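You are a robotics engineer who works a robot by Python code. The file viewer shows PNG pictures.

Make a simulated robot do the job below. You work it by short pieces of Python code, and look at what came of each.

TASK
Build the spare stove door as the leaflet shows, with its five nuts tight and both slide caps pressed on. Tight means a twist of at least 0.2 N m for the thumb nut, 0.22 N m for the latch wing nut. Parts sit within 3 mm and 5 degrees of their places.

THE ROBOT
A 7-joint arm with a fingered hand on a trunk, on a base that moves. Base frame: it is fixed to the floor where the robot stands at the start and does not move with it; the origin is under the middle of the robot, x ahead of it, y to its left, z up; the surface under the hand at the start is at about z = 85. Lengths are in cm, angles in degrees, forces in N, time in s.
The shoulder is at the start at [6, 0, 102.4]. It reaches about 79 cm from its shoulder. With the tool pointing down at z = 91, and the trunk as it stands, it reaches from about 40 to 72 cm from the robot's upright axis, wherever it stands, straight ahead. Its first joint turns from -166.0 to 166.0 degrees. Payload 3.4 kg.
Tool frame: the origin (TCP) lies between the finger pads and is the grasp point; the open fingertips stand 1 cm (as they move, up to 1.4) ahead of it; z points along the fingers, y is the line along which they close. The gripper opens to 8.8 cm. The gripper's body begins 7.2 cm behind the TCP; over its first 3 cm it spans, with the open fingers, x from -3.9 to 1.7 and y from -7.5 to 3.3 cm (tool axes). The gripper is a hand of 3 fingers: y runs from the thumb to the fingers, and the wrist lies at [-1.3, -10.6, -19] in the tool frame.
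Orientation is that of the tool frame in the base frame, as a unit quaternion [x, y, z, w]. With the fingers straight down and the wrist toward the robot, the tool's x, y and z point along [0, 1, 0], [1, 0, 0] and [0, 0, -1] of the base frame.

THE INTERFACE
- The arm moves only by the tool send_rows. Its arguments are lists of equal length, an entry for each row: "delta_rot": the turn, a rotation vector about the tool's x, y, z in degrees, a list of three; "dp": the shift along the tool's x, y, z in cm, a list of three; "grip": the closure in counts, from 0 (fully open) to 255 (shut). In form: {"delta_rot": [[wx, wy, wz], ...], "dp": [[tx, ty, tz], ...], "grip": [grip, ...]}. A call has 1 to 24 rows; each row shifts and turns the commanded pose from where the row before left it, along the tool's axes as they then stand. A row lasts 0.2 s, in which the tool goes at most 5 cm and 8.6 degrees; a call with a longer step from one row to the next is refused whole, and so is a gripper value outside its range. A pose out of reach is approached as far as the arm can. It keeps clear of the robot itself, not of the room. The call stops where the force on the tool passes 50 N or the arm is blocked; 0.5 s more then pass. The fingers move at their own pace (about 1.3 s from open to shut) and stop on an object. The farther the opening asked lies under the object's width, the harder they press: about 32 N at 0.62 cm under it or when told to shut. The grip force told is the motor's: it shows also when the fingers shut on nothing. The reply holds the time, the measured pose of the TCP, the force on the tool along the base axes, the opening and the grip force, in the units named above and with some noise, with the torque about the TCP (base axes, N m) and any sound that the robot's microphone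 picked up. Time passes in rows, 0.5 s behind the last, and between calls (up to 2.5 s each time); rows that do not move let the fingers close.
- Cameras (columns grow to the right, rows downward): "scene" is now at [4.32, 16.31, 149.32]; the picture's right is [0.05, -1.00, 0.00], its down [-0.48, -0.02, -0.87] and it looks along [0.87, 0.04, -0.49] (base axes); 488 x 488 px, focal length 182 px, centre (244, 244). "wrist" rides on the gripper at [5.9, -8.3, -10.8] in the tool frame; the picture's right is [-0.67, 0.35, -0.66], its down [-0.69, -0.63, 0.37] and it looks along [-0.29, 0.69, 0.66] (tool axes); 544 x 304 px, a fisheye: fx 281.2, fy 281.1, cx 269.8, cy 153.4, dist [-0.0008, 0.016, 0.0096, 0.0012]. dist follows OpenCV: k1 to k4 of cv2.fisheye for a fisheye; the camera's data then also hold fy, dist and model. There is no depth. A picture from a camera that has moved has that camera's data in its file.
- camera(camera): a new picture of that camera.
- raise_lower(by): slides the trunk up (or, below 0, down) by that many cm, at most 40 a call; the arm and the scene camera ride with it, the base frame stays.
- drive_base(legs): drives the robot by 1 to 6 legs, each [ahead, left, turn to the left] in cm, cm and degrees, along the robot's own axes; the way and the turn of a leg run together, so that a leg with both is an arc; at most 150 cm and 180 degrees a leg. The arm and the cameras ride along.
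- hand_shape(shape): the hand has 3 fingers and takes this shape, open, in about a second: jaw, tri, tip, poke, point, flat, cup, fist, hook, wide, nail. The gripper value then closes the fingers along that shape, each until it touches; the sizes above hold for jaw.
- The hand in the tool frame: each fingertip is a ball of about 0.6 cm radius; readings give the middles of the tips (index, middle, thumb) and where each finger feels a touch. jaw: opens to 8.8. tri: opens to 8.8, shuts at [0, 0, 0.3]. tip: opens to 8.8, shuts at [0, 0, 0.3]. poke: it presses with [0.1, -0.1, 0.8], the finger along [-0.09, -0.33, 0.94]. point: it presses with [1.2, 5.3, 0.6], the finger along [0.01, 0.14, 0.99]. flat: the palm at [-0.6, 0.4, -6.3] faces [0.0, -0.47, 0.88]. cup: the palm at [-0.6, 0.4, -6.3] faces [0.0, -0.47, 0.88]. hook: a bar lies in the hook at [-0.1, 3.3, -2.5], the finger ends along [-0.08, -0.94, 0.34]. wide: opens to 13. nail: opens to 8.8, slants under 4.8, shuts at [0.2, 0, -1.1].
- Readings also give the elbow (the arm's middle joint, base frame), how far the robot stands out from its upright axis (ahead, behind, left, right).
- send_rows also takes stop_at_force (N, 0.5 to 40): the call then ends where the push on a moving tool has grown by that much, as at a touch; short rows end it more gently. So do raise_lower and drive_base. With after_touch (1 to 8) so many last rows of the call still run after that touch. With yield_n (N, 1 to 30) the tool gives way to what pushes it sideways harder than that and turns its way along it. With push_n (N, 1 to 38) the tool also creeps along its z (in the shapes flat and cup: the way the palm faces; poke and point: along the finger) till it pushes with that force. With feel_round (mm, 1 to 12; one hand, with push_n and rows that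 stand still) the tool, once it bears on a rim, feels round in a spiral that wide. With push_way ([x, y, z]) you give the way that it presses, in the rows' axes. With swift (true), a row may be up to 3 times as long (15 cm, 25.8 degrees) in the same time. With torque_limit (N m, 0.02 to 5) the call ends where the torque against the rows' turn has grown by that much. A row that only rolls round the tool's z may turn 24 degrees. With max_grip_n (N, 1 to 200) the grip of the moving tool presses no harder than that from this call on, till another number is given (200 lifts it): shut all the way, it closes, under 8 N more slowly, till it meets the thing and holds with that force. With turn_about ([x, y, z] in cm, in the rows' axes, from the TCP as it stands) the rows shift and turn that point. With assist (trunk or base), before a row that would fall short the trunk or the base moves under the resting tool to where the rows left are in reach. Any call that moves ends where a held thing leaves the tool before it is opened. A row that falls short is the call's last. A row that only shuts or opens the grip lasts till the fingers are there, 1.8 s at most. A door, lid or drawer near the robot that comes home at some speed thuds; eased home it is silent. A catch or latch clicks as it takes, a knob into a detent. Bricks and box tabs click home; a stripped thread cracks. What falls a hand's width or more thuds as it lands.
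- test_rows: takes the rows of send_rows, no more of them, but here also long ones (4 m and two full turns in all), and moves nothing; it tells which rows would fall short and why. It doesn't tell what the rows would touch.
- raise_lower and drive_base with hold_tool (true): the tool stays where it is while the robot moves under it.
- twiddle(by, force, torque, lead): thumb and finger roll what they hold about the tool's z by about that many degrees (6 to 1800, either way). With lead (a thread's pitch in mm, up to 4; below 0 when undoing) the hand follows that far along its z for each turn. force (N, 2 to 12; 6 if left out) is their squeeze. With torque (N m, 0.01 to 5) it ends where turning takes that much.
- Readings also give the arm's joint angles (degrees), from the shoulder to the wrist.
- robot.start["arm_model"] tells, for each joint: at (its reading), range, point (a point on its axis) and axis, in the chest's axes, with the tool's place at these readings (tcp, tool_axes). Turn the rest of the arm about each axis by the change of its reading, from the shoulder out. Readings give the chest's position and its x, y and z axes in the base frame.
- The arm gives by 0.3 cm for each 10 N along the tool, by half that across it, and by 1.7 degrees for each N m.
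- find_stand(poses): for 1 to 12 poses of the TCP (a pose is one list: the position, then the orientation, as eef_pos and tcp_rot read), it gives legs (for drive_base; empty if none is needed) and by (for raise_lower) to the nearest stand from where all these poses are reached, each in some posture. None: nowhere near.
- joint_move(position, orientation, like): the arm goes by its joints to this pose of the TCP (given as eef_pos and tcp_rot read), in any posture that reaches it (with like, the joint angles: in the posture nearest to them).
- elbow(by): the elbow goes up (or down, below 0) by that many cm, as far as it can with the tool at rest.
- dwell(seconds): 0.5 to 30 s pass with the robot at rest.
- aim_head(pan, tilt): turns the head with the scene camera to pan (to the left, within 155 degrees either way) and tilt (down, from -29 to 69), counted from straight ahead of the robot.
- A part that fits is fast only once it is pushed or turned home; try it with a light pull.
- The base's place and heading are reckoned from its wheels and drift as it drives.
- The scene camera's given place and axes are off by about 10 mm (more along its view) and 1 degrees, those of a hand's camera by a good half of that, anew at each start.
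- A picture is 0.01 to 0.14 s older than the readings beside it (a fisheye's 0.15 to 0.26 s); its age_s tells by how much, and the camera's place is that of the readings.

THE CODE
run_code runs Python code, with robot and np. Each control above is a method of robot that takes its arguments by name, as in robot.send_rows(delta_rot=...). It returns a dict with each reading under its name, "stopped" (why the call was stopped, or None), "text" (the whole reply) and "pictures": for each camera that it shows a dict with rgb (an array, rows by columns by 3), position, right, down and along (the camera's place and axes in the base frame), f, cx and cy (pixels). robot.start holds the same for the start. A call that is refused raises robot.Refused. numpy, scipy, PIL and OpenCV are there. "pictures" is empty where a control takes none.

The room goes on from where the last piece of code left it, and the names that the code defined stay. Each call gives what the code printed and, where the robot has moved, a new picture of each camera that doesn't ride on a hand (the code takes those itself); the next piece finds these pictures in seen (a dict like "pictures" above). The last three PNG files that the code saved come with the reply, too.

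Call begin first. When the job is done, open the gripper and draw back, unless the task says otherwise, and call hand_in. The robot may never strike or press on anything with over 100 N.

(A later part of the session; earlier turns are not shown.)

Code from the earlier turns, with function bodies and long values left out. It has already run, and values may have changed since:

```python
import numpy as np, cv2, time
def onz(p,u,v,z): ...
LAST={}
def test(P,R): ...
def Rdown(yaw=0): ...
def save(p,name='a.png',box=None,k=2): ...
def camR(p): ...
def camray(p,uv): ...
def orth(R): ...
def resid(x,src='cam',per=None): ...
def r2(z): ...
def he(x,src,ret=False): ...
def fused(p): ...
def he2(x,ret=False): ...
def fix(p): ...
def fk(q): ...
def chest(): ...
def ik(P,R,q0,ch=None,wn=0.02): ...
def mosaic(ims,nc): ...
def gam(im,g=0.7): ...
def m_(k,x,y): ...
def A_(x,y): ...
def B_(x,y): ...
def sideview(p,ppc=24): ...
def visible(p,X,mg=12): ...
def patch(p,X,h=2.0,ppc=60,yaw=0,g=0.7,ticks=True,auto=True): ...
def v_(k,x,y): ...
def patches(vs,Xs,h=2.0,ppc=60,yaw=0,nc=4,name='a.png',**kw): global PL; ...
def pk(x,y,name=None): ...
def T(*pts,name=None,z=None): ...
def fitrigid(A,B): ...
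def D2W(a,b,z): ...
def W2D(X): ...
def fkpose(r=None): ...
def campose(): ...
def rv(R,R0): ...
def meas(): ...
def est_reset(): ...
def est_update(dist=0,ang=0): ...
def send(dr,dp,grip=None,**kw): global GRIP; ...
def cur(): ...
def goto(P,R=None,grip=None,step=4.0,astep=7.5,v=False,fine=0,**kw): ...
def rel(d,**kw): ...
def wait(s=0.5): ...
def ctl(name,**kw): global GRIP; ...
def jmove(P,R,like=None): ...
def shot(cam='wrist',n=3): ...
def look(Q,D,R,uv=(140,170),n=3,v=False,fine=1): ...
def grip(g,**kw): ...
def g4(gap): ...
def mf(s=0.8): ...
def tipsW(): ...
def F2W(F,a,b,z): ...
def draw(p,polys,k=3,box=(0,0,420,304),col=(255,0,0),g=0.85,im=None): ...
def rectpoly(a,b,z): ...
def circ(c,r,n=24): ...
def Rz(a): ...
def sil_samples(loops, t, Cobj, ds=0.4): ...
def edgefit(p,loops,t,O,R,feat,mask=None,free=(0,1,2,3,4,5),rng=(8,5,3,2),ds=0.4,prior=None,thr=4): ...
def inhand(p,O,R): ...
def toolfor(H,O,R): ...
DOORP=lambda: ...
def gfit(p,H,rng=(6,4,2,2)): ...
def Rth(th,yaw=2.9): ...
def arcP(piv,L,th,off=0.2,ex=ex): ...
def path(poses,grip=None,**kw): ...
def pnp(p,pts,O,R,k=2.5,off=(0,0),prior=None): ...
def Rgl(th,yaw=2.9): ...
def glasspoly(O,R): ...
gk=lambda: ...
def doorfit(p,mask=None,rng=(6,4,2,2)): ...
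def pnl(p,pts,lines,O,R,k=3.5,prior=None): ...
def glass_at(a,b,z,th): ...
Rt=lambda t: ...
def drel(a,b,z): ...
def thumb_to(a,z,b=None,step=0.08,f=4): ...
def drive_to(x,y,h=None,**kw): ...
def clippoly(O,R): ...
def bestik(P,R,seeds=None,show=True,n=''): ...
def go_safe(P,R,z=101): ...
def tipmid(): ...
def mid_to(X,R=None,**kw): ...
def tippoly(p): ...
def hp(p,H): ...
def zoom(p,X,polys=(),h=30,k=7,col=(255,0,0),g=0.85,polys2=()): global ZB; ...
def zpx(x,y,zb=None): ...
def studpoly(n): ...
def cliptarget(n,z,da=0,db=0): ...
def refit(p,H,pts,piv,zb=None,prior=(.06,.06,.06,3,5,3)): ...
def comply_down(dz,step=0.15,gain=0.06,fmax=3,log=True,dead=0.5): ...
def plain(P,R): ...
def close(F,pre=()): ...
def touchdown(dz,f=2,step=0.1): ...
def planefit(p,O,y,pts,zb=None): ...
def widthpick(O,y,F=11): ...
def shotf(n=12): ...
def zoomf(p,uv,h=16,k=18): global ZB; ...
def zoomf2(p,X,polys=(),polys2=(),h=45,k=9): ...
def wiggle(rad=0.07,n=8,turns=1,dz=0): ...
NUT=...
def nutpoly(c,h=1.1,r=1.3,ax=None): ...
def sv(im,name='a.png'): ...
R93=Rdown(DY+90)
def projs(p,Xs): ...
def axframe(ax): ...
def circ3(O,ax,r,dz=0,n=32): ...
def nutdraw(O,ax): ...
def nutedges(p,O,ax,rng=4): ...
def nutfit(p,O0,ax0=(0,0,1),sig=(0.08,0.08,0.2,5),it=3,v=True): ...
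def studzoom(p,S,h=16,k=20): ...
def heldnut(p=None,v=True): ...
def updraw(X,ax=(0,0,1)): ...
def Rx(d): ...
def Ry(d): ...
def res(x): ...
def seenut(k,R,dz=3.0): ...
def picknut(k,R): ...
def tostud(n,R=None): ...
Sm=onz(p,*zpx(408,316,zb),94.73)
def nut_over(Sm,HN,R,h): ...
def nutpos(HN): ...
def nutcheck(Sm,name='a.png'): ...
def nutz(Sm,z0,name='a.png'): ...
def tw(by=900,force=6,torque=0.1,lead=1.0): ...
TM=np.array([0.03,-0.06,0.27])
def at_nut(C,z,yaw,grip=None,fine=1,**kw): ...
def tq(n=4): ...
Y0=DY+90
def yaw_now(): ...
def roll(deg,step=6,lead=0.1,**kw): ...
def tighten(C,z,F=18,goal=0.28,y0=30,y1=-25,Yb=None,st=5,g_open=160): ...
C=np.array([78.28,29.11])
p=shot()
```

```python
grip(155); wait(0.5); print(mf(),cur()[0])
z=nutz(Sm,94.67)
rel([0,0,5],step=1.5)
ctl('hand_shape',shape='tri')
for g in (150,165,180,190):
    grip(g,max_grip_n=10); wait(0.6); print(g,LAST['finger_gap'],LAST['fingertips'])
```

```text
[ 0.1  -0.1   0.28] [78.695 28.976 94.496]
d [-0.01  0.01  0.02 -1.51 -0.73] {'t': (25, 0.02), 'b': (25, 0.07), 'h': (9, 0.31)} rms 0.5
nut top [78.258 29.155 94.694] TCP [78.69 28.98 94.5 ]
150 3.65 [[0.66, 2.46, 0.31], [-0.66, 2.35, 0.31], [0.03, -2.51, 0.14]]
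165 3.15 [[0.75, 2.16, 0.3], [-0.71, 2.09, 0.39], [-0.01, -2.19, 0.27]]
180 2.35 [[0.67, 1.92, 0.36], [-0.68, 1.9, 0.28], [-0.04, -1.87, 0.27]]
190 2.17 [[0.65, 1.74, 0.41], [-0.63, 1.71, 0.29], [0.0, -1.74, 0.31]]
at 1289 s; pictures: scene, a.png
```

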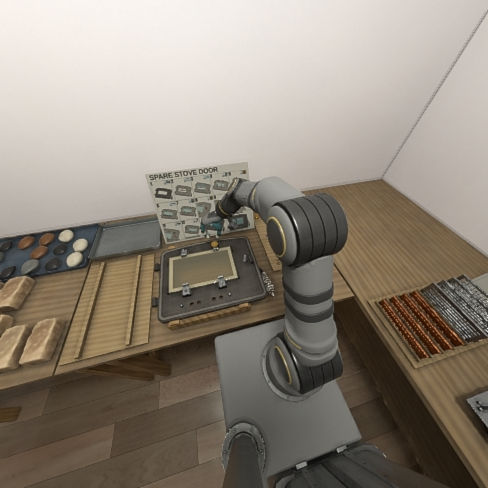

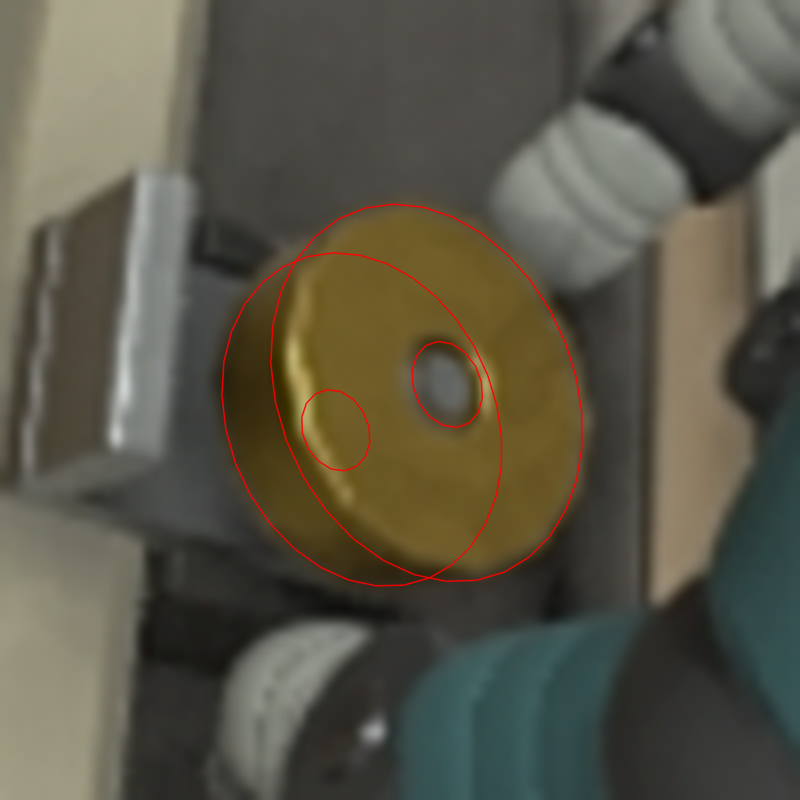

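```python
TM=np.array([0.0,0.04,0.3])
def tighten3(C,z,F=16,goal=0.27,y0=10,y1=-32,Yb=None,st=4,g_open=160,fast=None):
    Yb=Y0 if Yb is None else Yb
    at_nut(C,z,Yb+y0,grip=g_open,step=0.8,astep=7,fine=2); wait(0.5)
    close(F); t0=tq(2); print('t0',t0,mf(),LAST['finger_force'],cur()[0])
    done=False
    for i in range(int(round((y0-y1)/st))):
        roll(st,step=2.0)
        t=LAST['torque'][2]
        if t>goal-0.07: t=tq(4)[2]
        P,R=cur()
        print(round(yaw_now(),1),round(t,3),LAST['ft_force'],LAST['finger_gap'],LAST['finger_force'],(P+R@TM).round(2),LAST['stopped'] or '',LAST.get('sound',''))
        if t>=goal: done=True; break
        if LAST['finger_gap']<1.3 or LAST['stopped'] or np.hypot(*LAST['ft_force'][:2])>9: break
    return done
C=np.array([78.27,29.13])
grip(160); at_nut(C,96.5,Y0+10,step=2)
done=tighten3(C,94.25)
p=shot(); save(p,'b.png'); print(done,LAST['text'])
```

```text
eef_pos=[78.36, 29.22, 94.61] tcp_rot=[-0.112, 0.994, 0.001, 0.002] ft_force=[-0.3, 1.2, 0.1] torque=[0.01, 0.03, 0.01] finger_gap=1.43 finger_force=16.1   mean force: [0.41, 1.5, 0.14] | touch: [[0.73, 1.12, 0.43], [-0.7, 1.0, 0.21], [-0.06, -1.11, 0.16]]
t0 [ 0.05   0.025 -0.055] [0.66 1.39 0.31] 15.9 [78.296 29.108 94.555]
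98.8 0.04 [0.3, 1.6, 2.2] 1.36 16.4 [78.3  29.21 94.29]  
94.9 0.05 [-1.8, 1.4, 1.4] 1.31 15.7 [78.26 29.13 94.29]  
91.1 0.14 [-1.7, 1.8, 0.8] 1.29 16.5 [78.24 29.09 94.27]  
False clock: 1303.1
eef_pos: [78.21, 29.14, 94.6]
tcp_rot: [-0.01, 1.0, 0.001, -0.001]
ft_force: [-1.7, 1.8, 0.8]
torque: [0.06, -0.01, 0.14]
finger_gap: 1.29
finger_force: 16.5
shape: tri
fingertips: [[0.7, 1.3, 0.43], [-0.81, 1.41, 0.34], [-0.3, -1.5, 0.21]]
touch: [[0.61, 1.14, 0.43], [-0.74, 1.01, 0.44], [-0.26, -1.2, 0.15]]
joint angles: [-0.2, 33.4, 4.4, 90.2, 40.9, 60.0, -106.7]
elbow: [52.21, 14.71, 127.67]
joints allow a turn about the tool's z of: [70.0, -90.0]
trunk travel left (down, up): [-55.3, 3.7]
robot x, y, heading: [29.1, 13.3, 2.8]
stands out: [55.5, 27.0, 26.8, 26.9]
chest position: [29.04, 13.17, 107.87]
chest axes: [[0.9988, 0.0485, 0.0004], [-0.0485, 0.9988, -0.0008], [-0.0004, 0.0008, 1.0]]
head pan, tilt: [-15.1, 50.0]
at 1303 s; pictures: scene, b.png
```

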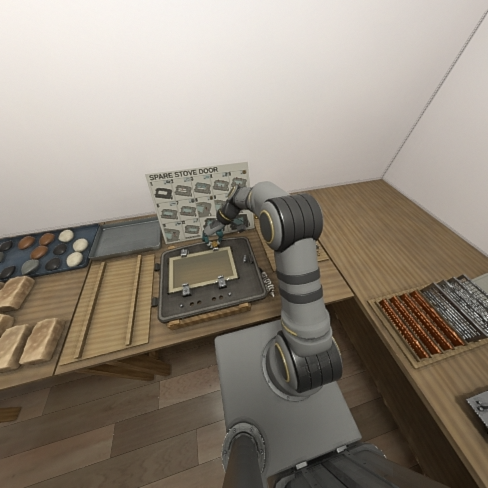

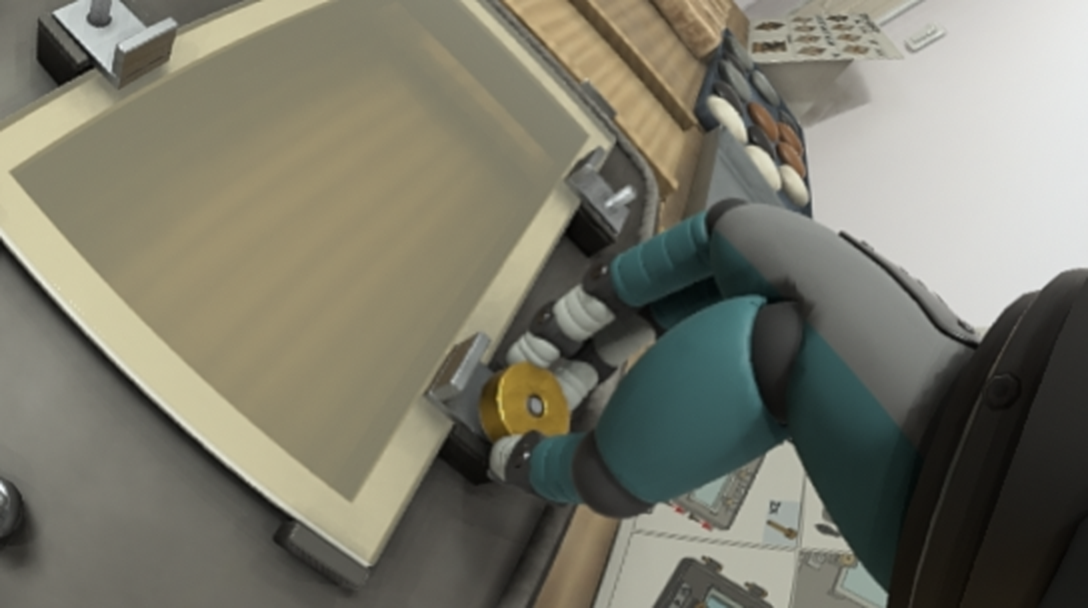

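```python
def turn_on(goal,ymin,st=3):
    while yaw_now()-st>ymin:
        roll(st,step=1.5)
        t=LAST['torque'][2]
        if t>goal-0.08: t=tq(4)[2]
        P,R=cur()
        print(round(yaw_now(),1),round(t,3),LAST['ft_force'],LAST['finger_gap'],LAST['finger_force'],(P+R@TM).round(2),LAST['fingertips'][2],LAST['stopped'] or '',LAST.get('sound',''))
        if t>=goal: return True
        if LAST['finger_gap']<0.8 or LAST['stopped'] or np.hypot(*LAST['ft_force'][:2])>9: return None
    return False
print(turn_on(0.275,Y0-33))
p=shot(); save(p,'b.png')
```

```text
88.1 0.07 [1.3, 1.1, 1.1] 1.24 15.7 [78.38 29.17 94.32] [-0.2, -1.5, 0.31]  
85.3 0.248 [2.5, 1.9, 0.3] 1.39 15.9 [78.36 29.13 94.3 ] [-0.4, -1.63, 0.17]  
82.5 0.258 [2.4, 0.5, 2.0] 1.4 16.1 [78.33 29.13 94.18] [-0.4, -1.63, 0.17]  
79.5 0.28 [3.0, 2.1, 1.8] 1.35 16.2 [78.33 29.13 94.19] [-0.4, -1.63, 0.17]  
True
at 1312 s; pictures: scene, b.png
```

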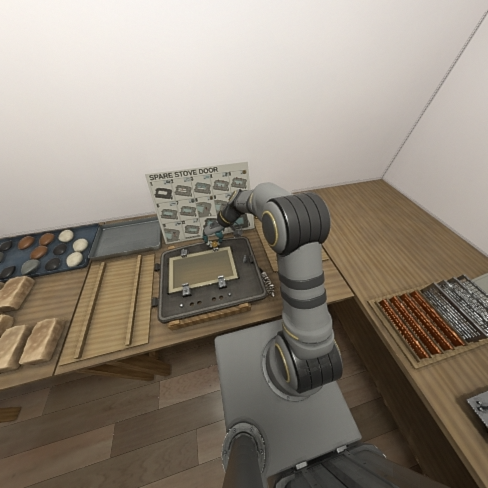

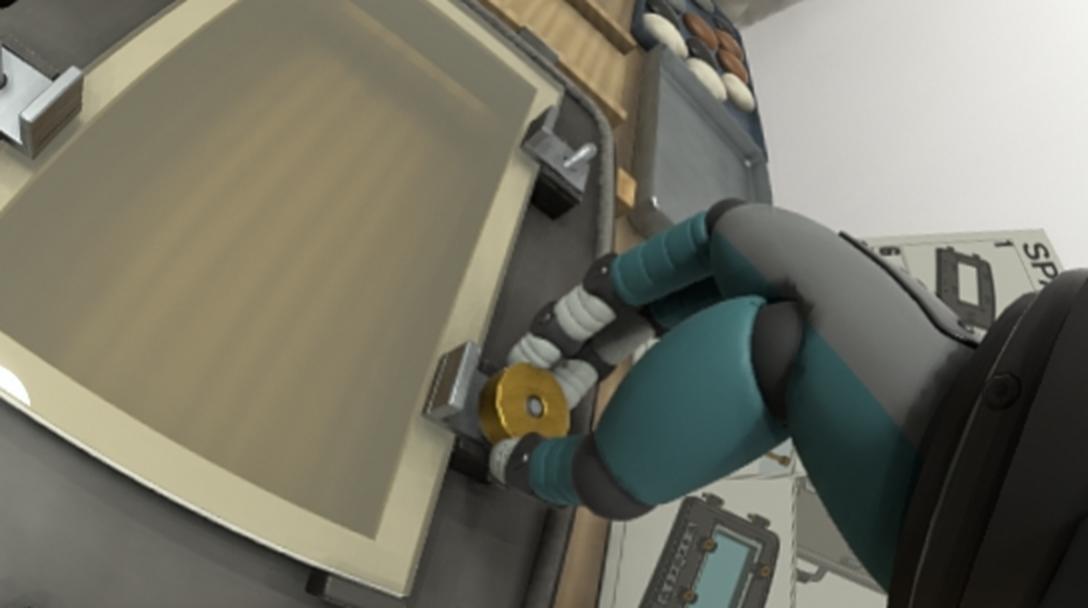

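```python
grip(158); wait(0.5); print(mf(),tq(2))
rel([0,0,3],step=1); rel([0,0,8])
R2=Rdown(60)
plain(np.array([88,1.5,104.]),R2)
NUT[2][2]=NUT[3][2]=NUT[4][2]=87.31
p=seenut(2,R2); save(p,'b.png'); print(tipsW())
```

```text
[0.14 0.22 0.11] [ 0.015 -0.01   0.   ]
jm eef_pos=[88.14, 1.57, 103.96] tcp_rot=[0.258, 0.966, 0.001, -0.001] ft_force=[0.5, 0.0, 0.0] torque=[-0.01, 0.0, 0.02] finger_gap=3.46 finger_force=0.1   
[36.2, 51.3, 22.3, 44.9, 19.6, 79.7, -82.5]
d [-0.02  0.04 -0.   -0.18 -0.24] {'t': (25, -0.07), 'b': (25, -0.1), 'h': (15, 0.09)} rms 0.36
[89.655  1.525 87.308] [-0.003 -0.004  1.   ]
[[90.41  4.14 89.99]
 [91.75  3.25 89.99]
 [88.41 -0.95 90.1 ]]
at 1324 s; pictures: scene, a.png, b.png
```

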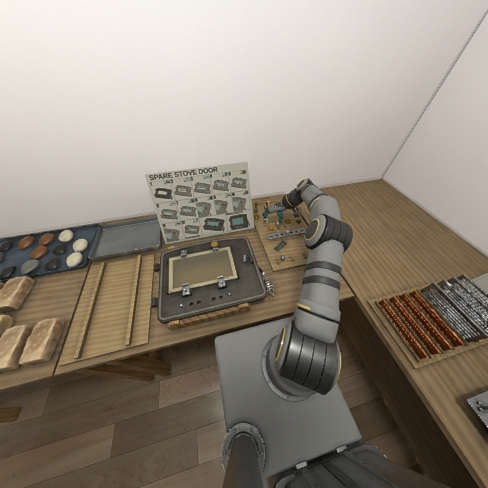

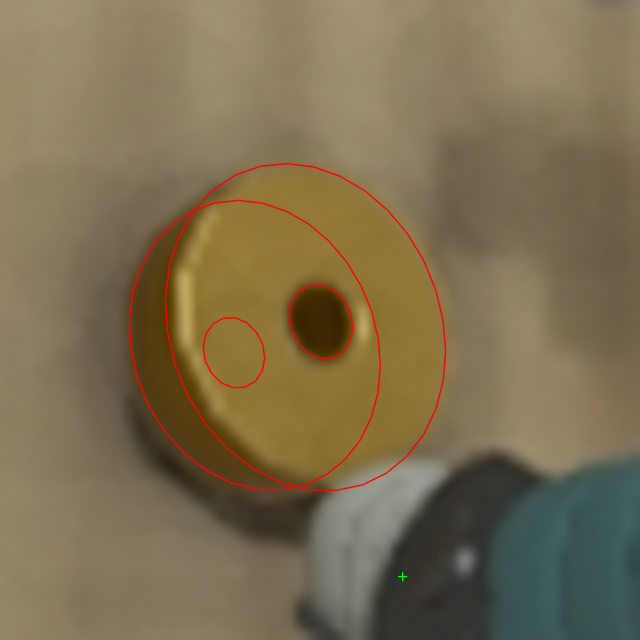

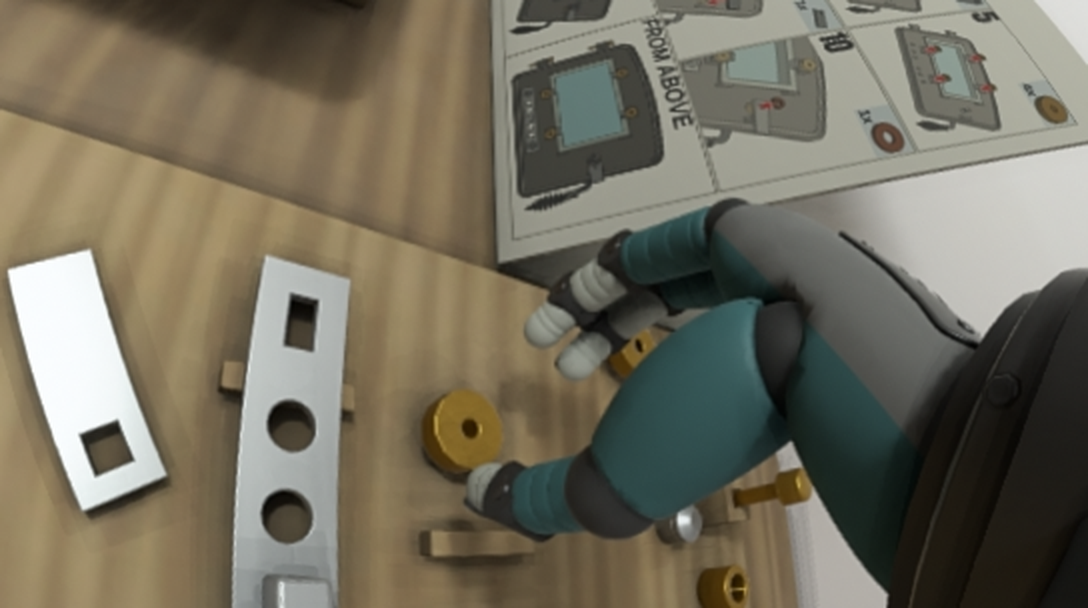

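```python
def picknut3(k,R,F=6):
    goto(NUT[k]+[0,0,1.8],R,grip=165,fine=0)
    goto(NUT[k]+[0,0,-0.40]-R@TM,R,fine=2,step=1.0); wait(0.5)
    close(F)
    rel([0,0,1.0],step=0.5); rel([0,0,3],step=1.5); wait(0.5)
    print('gap',LAST['finger_gap'],LAST['finger_force'],LAST['fingertips'])
    return LAST['finger_gap']>1.3
def heldnut(p=None,v=True):
    if p is None: p=shot()
    P,R=cur(); tm=P+R@TM
    ax0=-R[:,2]
    O,ax,E=nutfit(p,tm+ax0*0.45,ax0,sig=(0.05,0.05,0.1,5),v=v)
    if v: print('nut centre - TM',(O-ax*0.5-tm).round(2),'ax',ax.round(3))
    return (R.T@(O-P),R.T@ax),O,ax
if picknut3(2,R2):
    S=tostud('BL')
    p=shotf(8)
    HN,O,ax=heldnut(p)
    im,zb=studzoom(p,S); sv(im); print(zb)
    sv(np.hstack([zoom(p,O,nutdraw(O,ax),h=40,k=8),zoom(p,S-[0.6,0,1.2],clippoly(*cliptarget('BL',93.25)),h=40,k=8)]),'b.png')
```

```text
eef_pos=[89.63, 1.44, 87.21] tcp_rot=[0.259, 0.966, 0.001, 0.0] ft_force=[0.2, 0.1, 0.8] torque=[-0.01, -0.01, 0.0] finger_gap=1.86 finger_force=5.8   mean force: [0.57, 0.11, 0.72] | touch: [[0.53, 1.16, 0.4], [-0.52, 0.97, 0.29], [0.25, -1.33, 0.25]]
gap 1.83 5.8 [[0.72, 1.5, 0.46], [-0.75, 1.37, 0.39], [0.01, -1.7, 0.34]]
jm eef_pos=[78.52, 41.27, 104.55] tcp_rot=[-0.026, 1.0, -0.001, 0.002] ft_force=[0.1, -0.9, 0.3] torque=[-0.02, 0.02, -0.01] finger_gap=1.83 finger_force=6.3   touch: [[0.58, 1.13, 0.4], [-0.52, 1.12, 0.28], [0.04, -1.22, 0.26]]
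[-19.9, 34.1, -2.7, 69.8, 39.6, 68.6, -85.0]
d [ 0.02 -0.   -0.1  -1.63  1.27] {'t': (21, -0.24), 'b': (15, -0.07), 'h': (15, 0.08)} rms 0.39
nut centre - TM [ 0.02 -0.   -0.15] ax [-0.029  0.023  0.999]
(np.int64(190), np.int64(188), 20)
at 1340 s; pictures: scene, a.png, b.png
```

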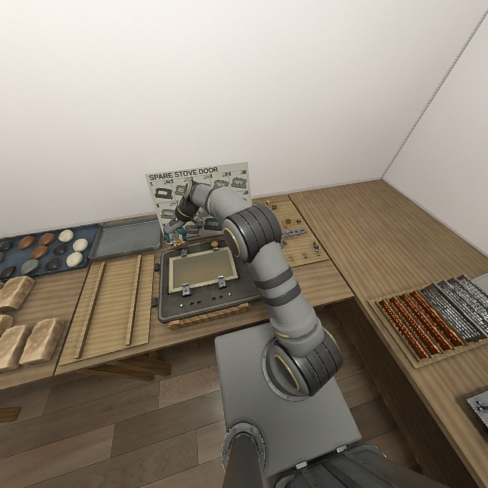

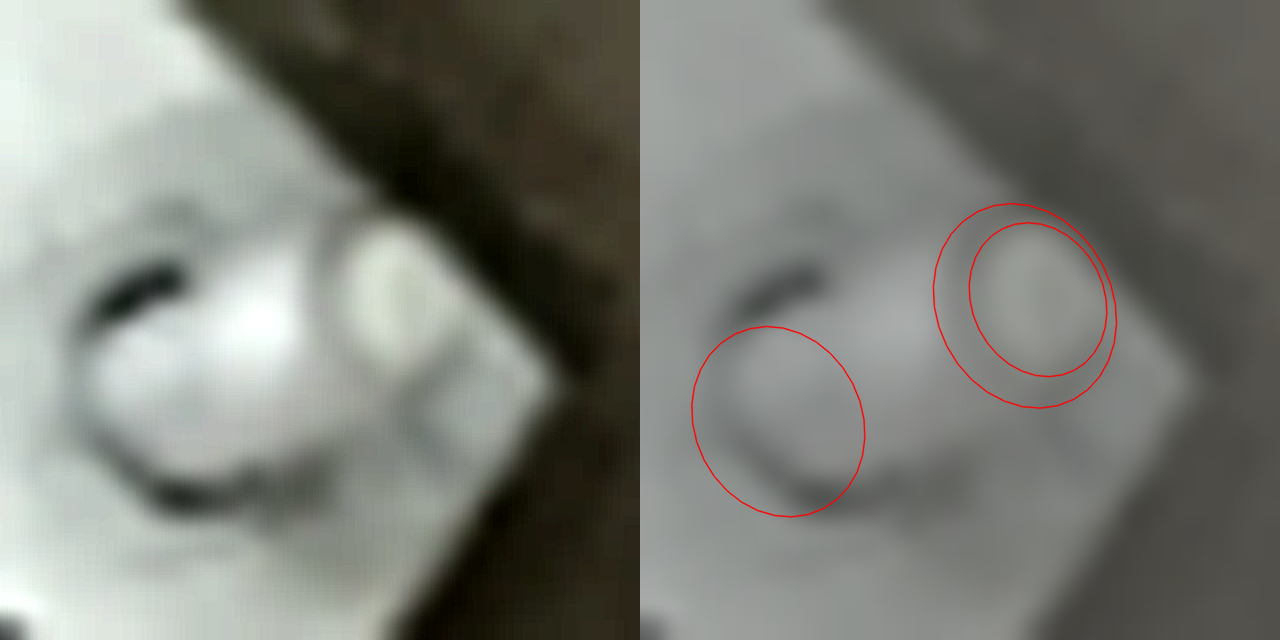

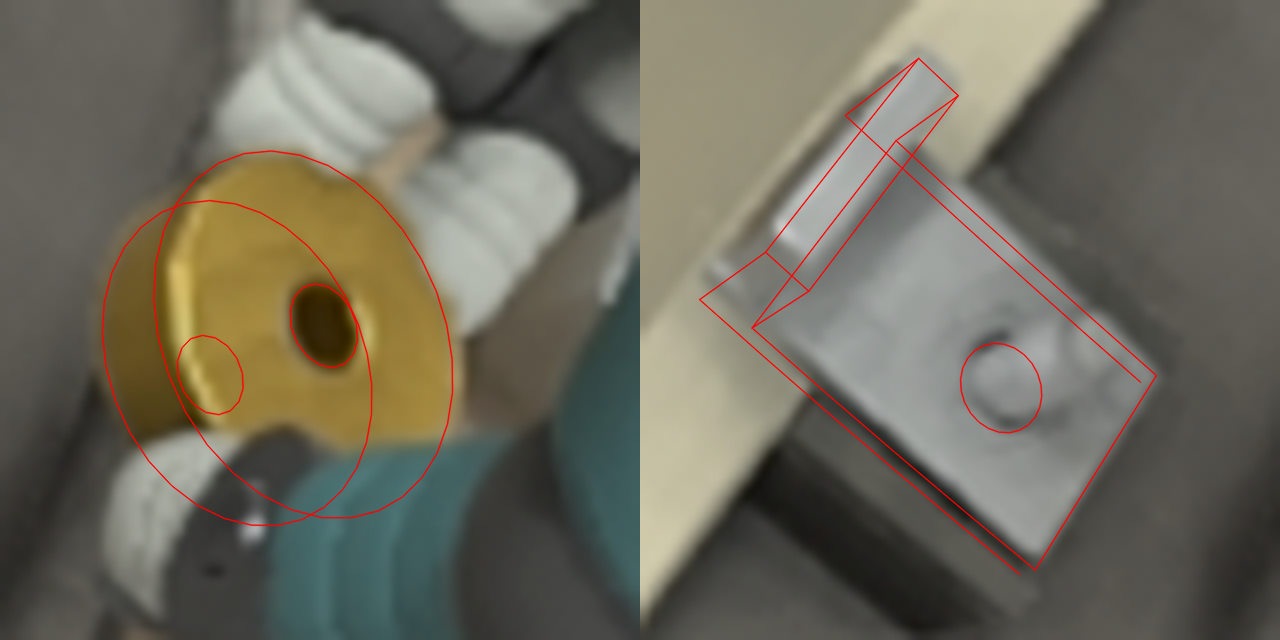

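```python
Sm=onz(p,*zpx(398,297,zb),94.73); print(Sm,Sm-S)
def insert_nut(Sm,HN,R):
    nut_over(Sm,HN,R,0.9); nut_over(Sm,HN,R,0.2); wait(0.5)
    print(nutpos(HN)-Sm, mf())
    comply_down(1.35,step=0.1,fmax=1.3)
    print(nutpos(HN)-Sm, mf())
insert_nut(Sm,HN,R93)
H=nutcheck(Sm)
```

```text
[77.625 41.181 94.73 ] [-0.003  0.005  0.   ]
[ 0.009 -0.004  0.203] [ 0.03 -0.03 -0.21]
[77.59 41.16 96.26] [0.2  0.08 0.22]
[77.59 41.16 96.15] [ 0.06 -0.05 -0.65]
[77.59 41.16 96.05] [-0.05 -0.33 -0.15]
[77.59 41.16 95.95] [-0.13 -0.23  1.4 ]
[ 0.013 -0.004 -0.111] [-0.64  0.18  1.33]
d [-0.02  0.06 -0.07 -1.37  0.27] {'t': (21, -0.15), 'b': (16, -0.18), 'h': (15, 0.06)} rms 0.44
nut centre - TM [-0.02  0.06 -0.12] ax [-0.023  0.004  1.   ]
nut top [-0.06  0.08  1.3 ] gap 1.92 5.6 [[0.76, 1.53, 0.23], [-0.75, 1.37, 0.39], [0.11, -1.6, 0.19]]
at 1352 s; pictures: scene, a.png
```

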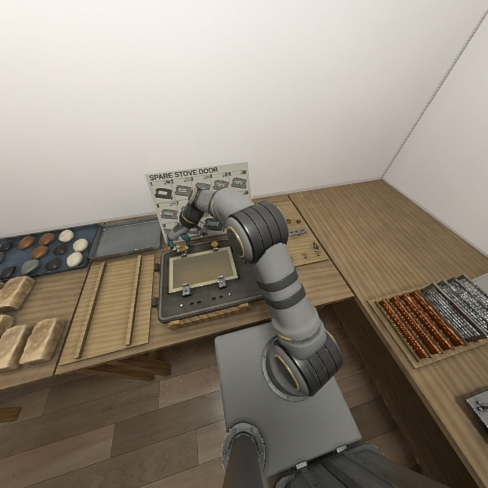

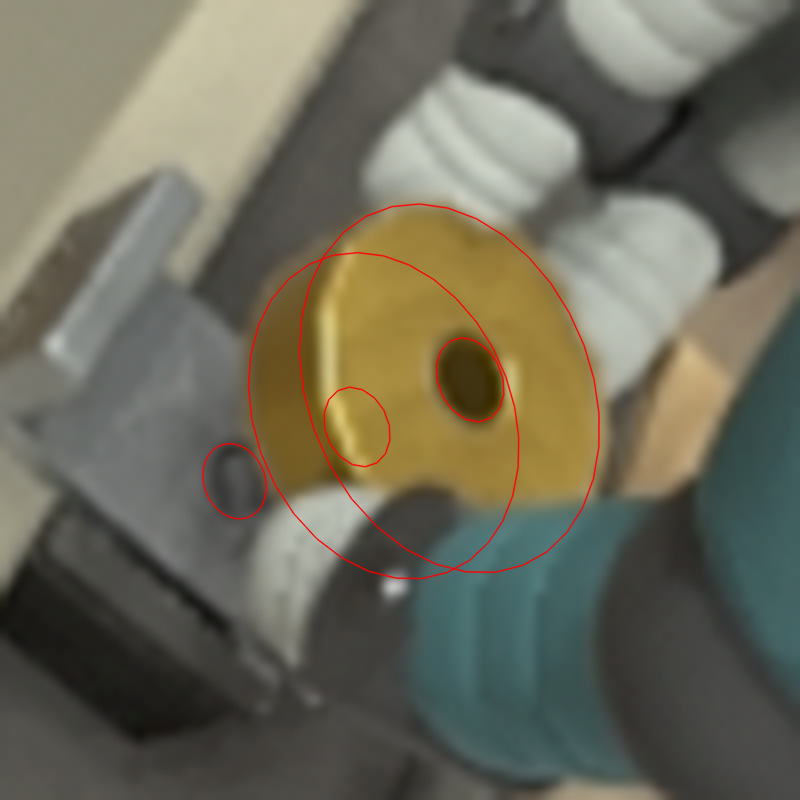

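```python
wiggle(0.07,8,1,0); print(mf(), nutpos(HN)-Sm)
comply_down(1.0,step=0.1,fmax=1.5)
print(nutpos(HN)-Sm, mf())
H=nutcheck(Sm)
```

```text
[ 0.16 -0.48  0.26] [ 0.016 -0.008 -0.106]
[77.6  41.15 95.95] [ 0.71 -0.56  0.41]
[77.64 41.12 95.86] [ 0.67 -0.3   0.91]
[77.67 41.11 95.76] [ 0.78  0.29 -0.37]
[77.72 41.12 95.66] [-0.06  0.23 -0.45]
[77.73 41.12 95.56] [ 0.46 -0.8  -0.26]
[77.74 41.07 95.47] [-0.07 -0.27 -0.82]
[77.74 41.08 95.37] [-0.34  0.37 -0.13]
[77.75 41.08 95.26] [ 0.13  0.39 -0.48]
[77.74 41.08 95.16] [-0.05 -0.26 -0.16]
[77.75 41.07 95.07] [-0.01  0.15 -0.19]
[ 0.175 -0.09  -1.091] [-0.05  0.16  0.31]
d [-0.    0.01  0.   -2.84  1.12] {'t': (22, -0.13), 'b': (15, -0.01), 'h': (15, -0.1)} rms 0.5
nut centre - TM [-0.    0.01 -0.05] ax [-0.048  0.017  0.999]
nut top [ 0.1  -0.06  0.39] gap 1.95 5.6 [[0.76, 1.53, 0.23], [-0.79, 1.4, 0.28], [-0.08, -1.59, 0.18]]
at 1366 s; pictures: scene, a.png
```

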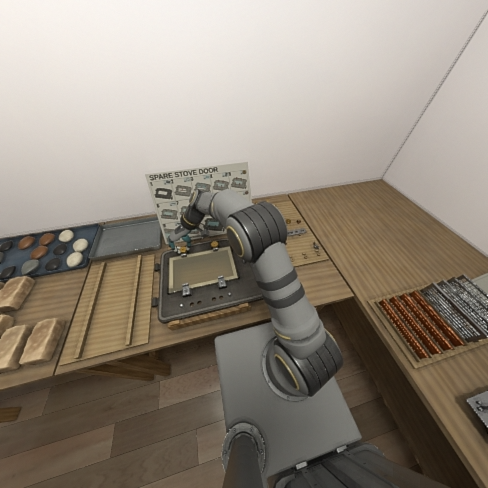

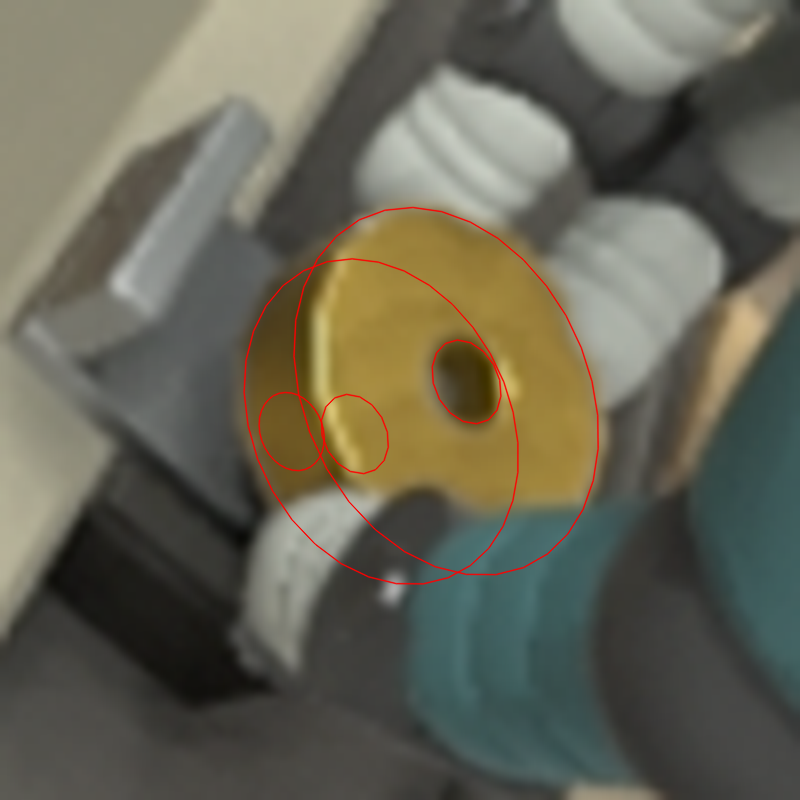

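```python
comply_down(0.3,step=0.05,fmax=2.0)
P,R=cur(); Cc=P+R@TM; print(Cc)
def rundown(C,z,y0,y1,n=12,tstop=0.10,F=6,first_held=False,Yb=None,g_open=168,lead=0.1):
    Yb=Y0 if Yb is None else Yb
    C=np.array(C[:2],float); tot=0
    for k in range(n):
        if not(first_held and k==0):
            at_nut(C,z,Yb+y0,grip=g_open,step=1.0,astep=8,fine=1)
            send([[0,0,0]]*3,[[0,0,0]]*3,grip=255,max_grip_n=F)
            for j in range(4):
                if LAST['finger_force']>0.6*F: break
                wait(0.5)
        ya=yaw_now(); d=ya-(Yb+y1)
        roll(d,step=7,lead=lead,torque_limit=tstop+0.05)
        stp=LAST['stopped']; t1=LAST['torque'][2]
        wait(0.5); t=(t1+LAST['torque'][2])/2; f=LAST['ft_force']; fm=LAST.get('mean force',f)
        P,R=cur(); yb=yaw_now(); tot+=ya-yb; z-=lead*(ya-yb)/360
        print(k,round(tot),round(t,3),fm,LAST['finger_gap'],(P+R@TM).round(2),stp or '')
        if t>tstop-0.02: t=tq(3)[2]
        grip(g_open)
        if t>tstop or (stp and t>tstop-0.03) or np.hypot(fm[0],fm[1])>7: return True,z,t
    return False,z,t
res_=rundown(Cc,Cc[2]+0.03,10,-33,n=9,first_held=True); print(res_)
z=nutz(np.array([Cc[0],Cc[1],94.73]),94.95)
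```

```text
[77.76 41.07 94.97] [-0.52  0.13  0.13]
[77.73 41.07 94.92] [-0.18  0.52  0.1 ]
[77.73 41.1  94.87] [ 0.04 -0.8   0.69]
[77.73 41.06 94.83] [ 0.99 -0.03  3.19]
[77.729 41.1   94.531]
0 33 0.045 [0.47, 0.23, 1.3] 1.97 [77.65 41.09 94.55] 
1 76 0.025 [1.13, 0.65, -0.3] 1.81 [77.76 41.13 94.58] 
2 120 0.01 [-0.38, 1.73, 0.95] 1.69 [77.62 41.23 94.61] 
3 162 0.03 [-1.06, 0.67, -0.22] 1.87 [77.68 41.1  94.51] 
4 205 0.02 [-2.05, 1.09, 0.43] 1.7 [77.67 41.16 94.5 ] 
5 248 0.005 [0.94, -1.41, 0.49] 2.03 [77.74 41.07 94.47] 
6 291 0.045 [0.21, -1.14, -0.02] 1.86 [77.72 41.04 94.59] 
7 334 0.04 [1.1, 0.15, 0.06] 1.82 [77.81 41.06 94.52] 
8 377 0.04 [-2.37, 1.65, 0.44] 1.65 [77.64 41.08 94.52] 
(False, np.float64(94.45623168994598), 0.04)
d [-0.02  0.06  0.02 -0.95 -1.1 ] {'t': (25, 0.06), 'b': (21, 0.1), 'h': (15, -0.01)} rms 0.43
nut top [77.697 41.151 94.968] TCP [77.67 41.03 94.8 ]
at 1436 s; pictures: scene, a.png
```

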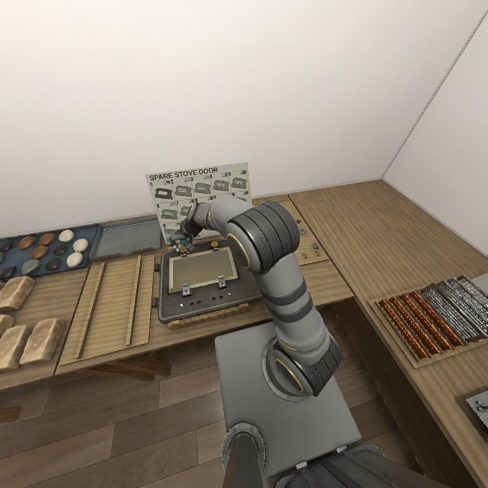

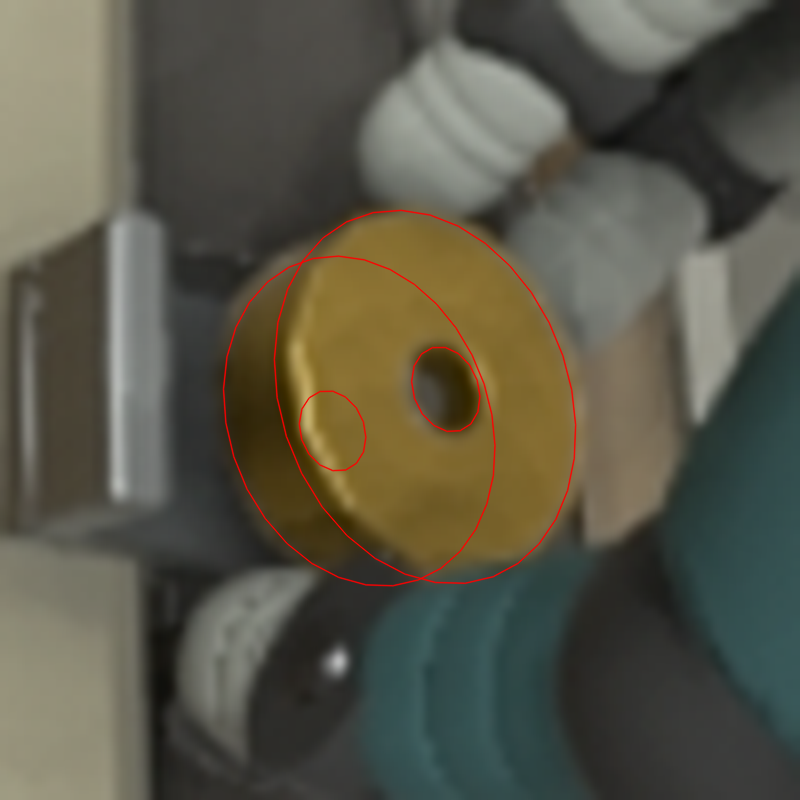

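```python
Cc=np.array([77.69,41.13,0])
res_=rundown(Cc,94.5,10,-33,n=28); print(res_)
z=nutz(np.array([Cc[0],Cc[1],94.73]),94.72)
```

```text
0 43 0.035 [-1.95, 0.67, -0.07] 1.43 [77.63 41.18 94.62] 
1 86 0.03 [1.02, 1.61, 0.05] 1.81 [77.63 41.26 94.51] 
2 129 0.025 [0.58, -1.19, 0.29] 2.01 [77.8  41.06 94.48] 
3 172 0.035 [1.39, -0.2, -0.26] 1.72 [77.69 41.13 94.52] 
4 215 0.025 [2.6, 0.59, -0.12] 1.43 [77.76 41.14 94.5 ] 
5 258 0.02 [-0.3, -1.11, -0.07] 1.76 [77.68 41.12 94.37] 
6 301 0.005 [0.49, 0.02, 0.07] 1.64 [77.7  41.17 94.41] 
7 344 0.01 [1.78, -2.21, 0.03] 1.93 [77.79 41.04 94.43] 
8 387 0.015 [2.09, -0.59, -0.55] 1.51 [77.6  41.14 94.39] 
9 430 0.035 [1.89, -1.71, -0.07] 1.69 [77.73 41.17 94.43] 
10 474 0.01 [0.16, -2.53, -0.13] 1.73 [77.72 41.05 94.37] 
11 517 0.035 [-0.37, -2.85, -0.01] 1.68 [77.72 41.19 94.3 ] 
12 559 0.02 [-1.38, 0.32, -0.04] 2.04 [77.63 41.13 94.3 ] 
13 602 0.03 [0.32, 1.01, 0.92] 1.97 [77.73 41.21 94.37] 
14 646 0.035 [-0.74, 0.14, 0.18] 1.93 [77.74 41.09 94.25] 
15 689 0.005 [-0.43, 1.21, 1.63] 1.52 [77.72 41.22 94.39] 
16 731 0.02 [1.49, -1.97, -0.08] 1.93 [77.81 41.16 94.3 ] 
17 775 0.045 [2.18, -1.31, -0.11] 1.91 [77.71 41.05 94.26] 
18 818 0.045 [2.85, 0.31, 0.58] 1.6 [77.67 41.14 94.25] 
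19 861 0.025 [-0.08, -0.63, -0.17] 1.96 [77.69 41.08 94.32] 
20 904 0.01 [-1.8, -0.15, 0.0] 1.74 [77.75 41.06 94.36] 
21 947 0.025 [-0.32, 3.9, 0.74] 1.73 [77.68 41.19 94.32] 
22 990 0.025 [0.49, 0.19, 0.14] 2.03 [77.57 41.12 94.24] 
23 1033 0.035 [1.62, -1.13, -0.26] 2.05 [77.76 41.   94.19] 
24 1076 0.02 [1.46, 0.29, 0.08] 1.98 [77.62 41.04 94.14] 
25 1118 0.03 [0.74, 0.32, 0.26] 1.96 [77.68 41.16 94.22] 
26 1161 0.025 [1.13, 1.88, -0.15] 1.71 [77.64 41.23 94.18] 
27 1205 0.08 [-1.94, 1.61, 0.19] 1.63 [77.7  41.2  94.28] 
(False, np.float64(94.1653912947289), 0.08)
d [-0.   -0.01 -0.04 -1.67 -1.  ] {'t': (25, 0.07), 'b': (21, 0.01), 'h': (15, 0.39)} rms 0.61
nut top [77.673 41.109 94.683] TCP [77.65 41.11 94.57]
at 1660 s; pictures: scene, a.png
```

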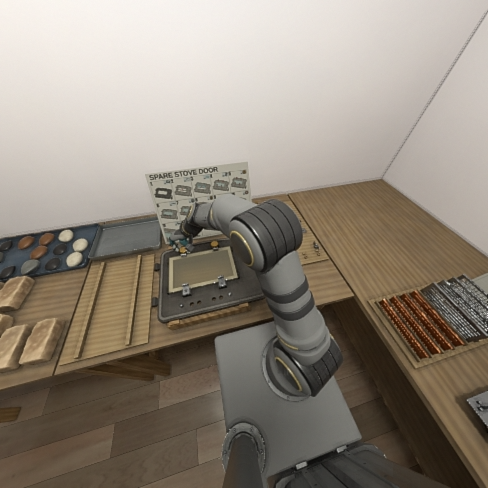

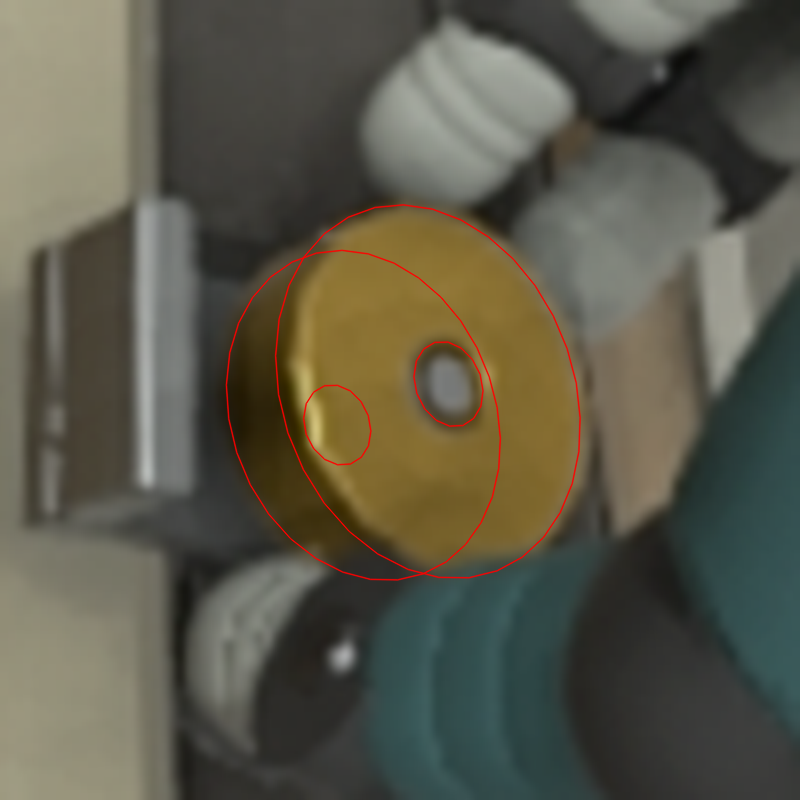

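```python
def final(C,z,y0,y1,goal=0.275,F=16,Yb=None,n=4,g_open=162):
    Yb=Y0 if Yb is None else Yb
    for k in range(n):
        at_nut(C,z,Yb+y0,grip=g_open,step=0.8,astep=7,fine=2); wait(0.5)
        close(F)
        ok=turn_on(goal,Yb+y1-0.5,st=3.5)
        if ok: print('held',tq(5))
        grip(g_open); wait(0.5)
        if ok is None: print('stopped'); return None
        if ok: print('open',tq(3)); return True
    return False
print(final(Cc,94.25,10,-33))
z=nutz(np.array([Cc[0],Cc[1],94.73]),94.68)
```

```text
eef_pos=[77.74, 41.17, 94.53] tcp_rot=[-0.113, 0.994, 0.002, 0.003] ft_force=[0.7, -1.3, 0.5] torque=[0.02, 0.04, 0.02] finger_gap=1.9 finger_force=14.2   mean force: [0.64, -1.66, 0.02] | touch: [[0.49, 1.19, 0.28], [-0.53, 1.09, 0.37], [-0.01, -1.19, 0.18]]
99.6 0.03 [0.2, -0.7, -1.3] 1.8 15.9 [77.69 41.09 94.21] [-0.1, -1.44, 0.24]  
96.0 0.05 [-0.8, -1.9, 0.0] 1.78 16.5 [77.73 41.13 94.33] [-0.1, -1.44, 0.24]  
92.5 0.07 [-0.2, -2.0, -0.2] 1.81 15.5 [77.8  41.06 94.31] [-0.1, -1.44, 0.24]  
89.0 0.1 [-0.2, -1.9, 0.4] 1.75 16.4 [77.76 41.07 94.29] [-0.1, -1.44, 0.24]  
85.6 0.08 [0.1, -2.3, 0.8] 1.71 16.0 [77.72 41.09 94.24] [-0.1, -1.44, 0.24]  
82.1 0.06 [1.6, -0.8, 0.3] 1.75 16.0 [77.76 41.1  94.26] [-0.1, -1.44, 0.24]  
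78.7 0.07 [0.6, -1.0, 0.2] 1.79 16.6 [77.74 41.12 94.35] [0.02, -1.58, 0.18]  
74.8 0.07 [2.3, -2.6, -1.3] 1.74 15.9 [77.76 41.06 94.36] [-0.01, -1.46, 0.19]  
71.6 0.09 [1.5, -0.8, -0.4] 1.68 16.4 [77.81 41.11 94.34] [-0.03, -1.49, 0.14]  
67.9 0.09 [2.7, -1.9, -0.7] 1.67 16.1 [77.76 41.09 94.3 ] [-0.03, -1.49, 0.14]  
64.5 0.13 [3.4, -1.0, 0.8] 1.7 16.1 [77.7  41.03 94.25] [-0.03, -1.49, 0.14]  
61.0 0.11 [2.7, -1.6, -0.9] 1.71 15.9 [77.78 41.05 94.29] [-0.03, -1.49, 0.14]  
 eef_pos=[77.75, 41.06, 94.52] tcp_rot=[-0.11, 0.994, -0.001, 0.001] ft_force=[1.6, -0.3, 0.4] torque=[0.0, 0.0, 0.0] finger_gap=1.65 finger_force=15.8   mean force: [1.65, -0.23, 0.58] | touch: [[0.7, 1.13, 0.24], [-0.63, 1.03, 0.32], [0.02, -1.17, 0.21]]
99.6 0.03 [1.2, -1.0, 1.4] 1.61 16.4 [77.7  41.09 94.22] [-0.03, -1.53, 0.21]  
96.2 0.08 [0.7, -0.2, 1.0] 1.58 16.2 [77.77 41.13 94.29] [-0.03, -1.53, 0.21]  
92.5 0.19 [0.8, -2.0, 0.0] 1.66 16.2 [77.75 41.09 94.25] [-0.09, -1.49, 0.3]  
88.9 0.13 [1.3, -0.6, 0.3] 1.66 16.1 [77.7  41.01 94.28] [-0.09, -1.49, 0.3]  
85.4 0.14 [1.4, -2.9, 0.6] 1.66 15.6 [77.77 41.18 94.22] [-0.06, -1.52, 0.29]  
82.1 0.19 [2.9, -2.1, -0.5] 1.68 15.8 [77.75 41.12 94.3 ] [-0.06, -1.52, 0.29]  
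78.4 0.17 [2.7, -3.4, 0.4] 1.66 15.9 [77.76 41.09 94.29] [-0.06, -1.52, 0.29]  
75.2 0.18 [3.8, -2.0, 0.2] 1.66 15.8 [77.79 41.16 94.21] [-0.06, -1.52, 0.29]  
71.4 0.2 [1.8, -2.9, -1.0] 1.63 16.0 [77.76 41.12 94.24] [-0.02, -1.62, 0.34]  
68.1 0.198 [2.3, -3.9, 1.0] 1.61 16.0 [77.83 41.07 94.32] [0.05, -1.69, 0.32]  
64.4 0.05 [-2.6, 1.6, -0.1] 1.68 15.7 [77.52 41.29 94.32] [0.55, -1.4, 0.19]  
60.7 -0.04 [-3.7, 1.7, -0.1] 1.68 16.2 [77.46 41.27 94.26] [0.24, -1.55, 0.19]  
 eef_pos=[77.67, 41.27, 94.55] tcp_rot=[-0.112, 0.994, 0.001, 0.002] ft_force=[-2.7, 1.1, -0.6] torque=[0.0, 0.04, 0.04] finger_gap=1.68 finger_force=15.9   mean force: [-2.14, 0.84, 0.19] | touch: [[0.58, 1.11, 0.31], [-0.61, 1.07, 0.32], [0.0, -1.21, 0.2]]
99.6 0.09 [-3.3, 0.6, 0.0] 1.67 16.0 [77.63 41.25 94.23] [-0.04, -1.6, 0.21]  
96.0 0.06 [-2.8, 0.2, -0.4] 1.67 16.0 [77.55 41.18 94.15] [-0.1, -1.59, 0.2]  
92.5 0.07 [-1.9, 0.5, -0.7] 1.56 16.1 [77.78 41.14 94.29] [-0.05, -1.55, 0.23]  
88.9 0.14 [-2.7, -1.9, 1.0] 1.5 15.8 [77.75 41.07 94.29] [-0.09, -1.51, 0.24]  
85.6 0.17 [-3.6, -1.9, -0.4] 1.51 16.3 [77.57 41.12 94.24] [-0.09, -1.51, 0.24]  
82.1 0.21 [-1.6, -1.1, -0.6] 1.49 15.8 [77.55 41.06 94.23] [0.0, -1.62, 0.17]  
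78.7 0.23 [-3.7, -0.2, 0.0] 1.51 16.1 [77.5  41.08 94.22] [0.0, -1.62, 0.17]  
75.5 0.25 [-2.9, 0.7, 0.2] 1.65 15.7 [77.44 41.13 94.24] [0.0, -1.62, 0.17]  
71.8 0.227 [-4.2, 0.5, 0.2] 1.54 16.3 [77.58 41.21 94.32] [0.0, -1.62, 0.17]  
68.3 0.143 [1.4, 0.5, -0.2] 1.52 15.8 [77.56 41.24 94.3 ] [0.06, -1.76, 0.09]  
64.4 0.17 [0.3, -0.9, 1.7] 1.52 15.8 [77.67 41.11 94.24] [-0.04, -1.55, 0.1]  
61.1 0.18 [3.0, 0.7, 0.6] 1.52 16.2 [77.76 41.14 94.29] [-0.04, -1.55, 0.1]  
 eef_pos=[77.66, 41.06, 94.53] tcp_rot=[-0.109, 0.994, 0.001, 0.0] ft_force=[-0.4, 0.6, -0.4] torque=[-0.01, -0.01, -0.04] finger_gap=1.86 finger_force=10.6   mean force: [-0.92, 0.43, 0.35] | touch: [[0.7, 1.12, 0.36], [-0.53, 1.14, 0.25], [0.02, -1.25, 0.24]]
99.4 0.01 [-2.8, 1.2, -0.8] 1.82 15.9 [77.57 41.02 94.19] [0.0, -1.59, 0.19]  
95.8 0.05 [-3.1, 1.5, 0.3] 1.84 16.0 [77.61 41.09 94.22] [-0.1, -1.57, 0.15]  
92.5 0.09 [-2.6, 1.6, 0.4] 1.76 15.9 [77.51 41.08 94.2 ] [-0.1, -1.57, 0.15]  
89.1 0.13 [-5.1, 2.1, -0.1] 1.73 16.4 [77.55 41.1  94.21] [-0.18, -1.45, 0.12]  
85.5 0.17 [-5.1, 1.5, -0.3] 1.74 15.9 [77.45 41.15 94.24] [-0.18, -1.45, 0.12]  
82.3 0.24 [-6.4, 1.2, -0.6] 1.72 15.9 [77.42 41.15 94.26] [0.01, -1.57, 0.19]  
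78.5 0.18 [-5.9, 0.3, -1.0] 1.69 16.2 [77.53 41.2  94.29] [0.01, -1.57, 0.19]  
75.1 0.215 [-4.5, 0.6, -1.4] 1.69 16.0 [77.55 41.18 94.22] [0.17, -1.51, 0.12]  
71.7 0.245 [-3.7, 1.3, 0.4] 1.7 15.9 [77.47 41.12 94.18] [0.06, -1.53, 0.19]  
68.1 0.255 [-4.0, 2.1, 0.0] 1.7 16.4 [77.5  41.08 94.11] [0.07, -1.57, 0.2]  
64.9 0.272 [-3.2, 0.6, -0.6] 1.77 15.4 [77.51 41.16 94.19] [0.02, -1.62, 0.12]  
61.1 0.188 [1.5, 1.5, 0.8] 1.66 16.0 [77.52 41.11 94.15] [0.12, -1.64, 0.19]  
False
d [-0.07  0.01 -0.05 -0.89 -1.6 ] {'t': (25, 0.24), 'b': (23, 0.15), 'h': (14, 0.53)} rms 0.7
nut top [77.617 41.121 94.634] TCP [77.59 41.05 94.47]
at 1769 s; pictures: scene, a.png
```

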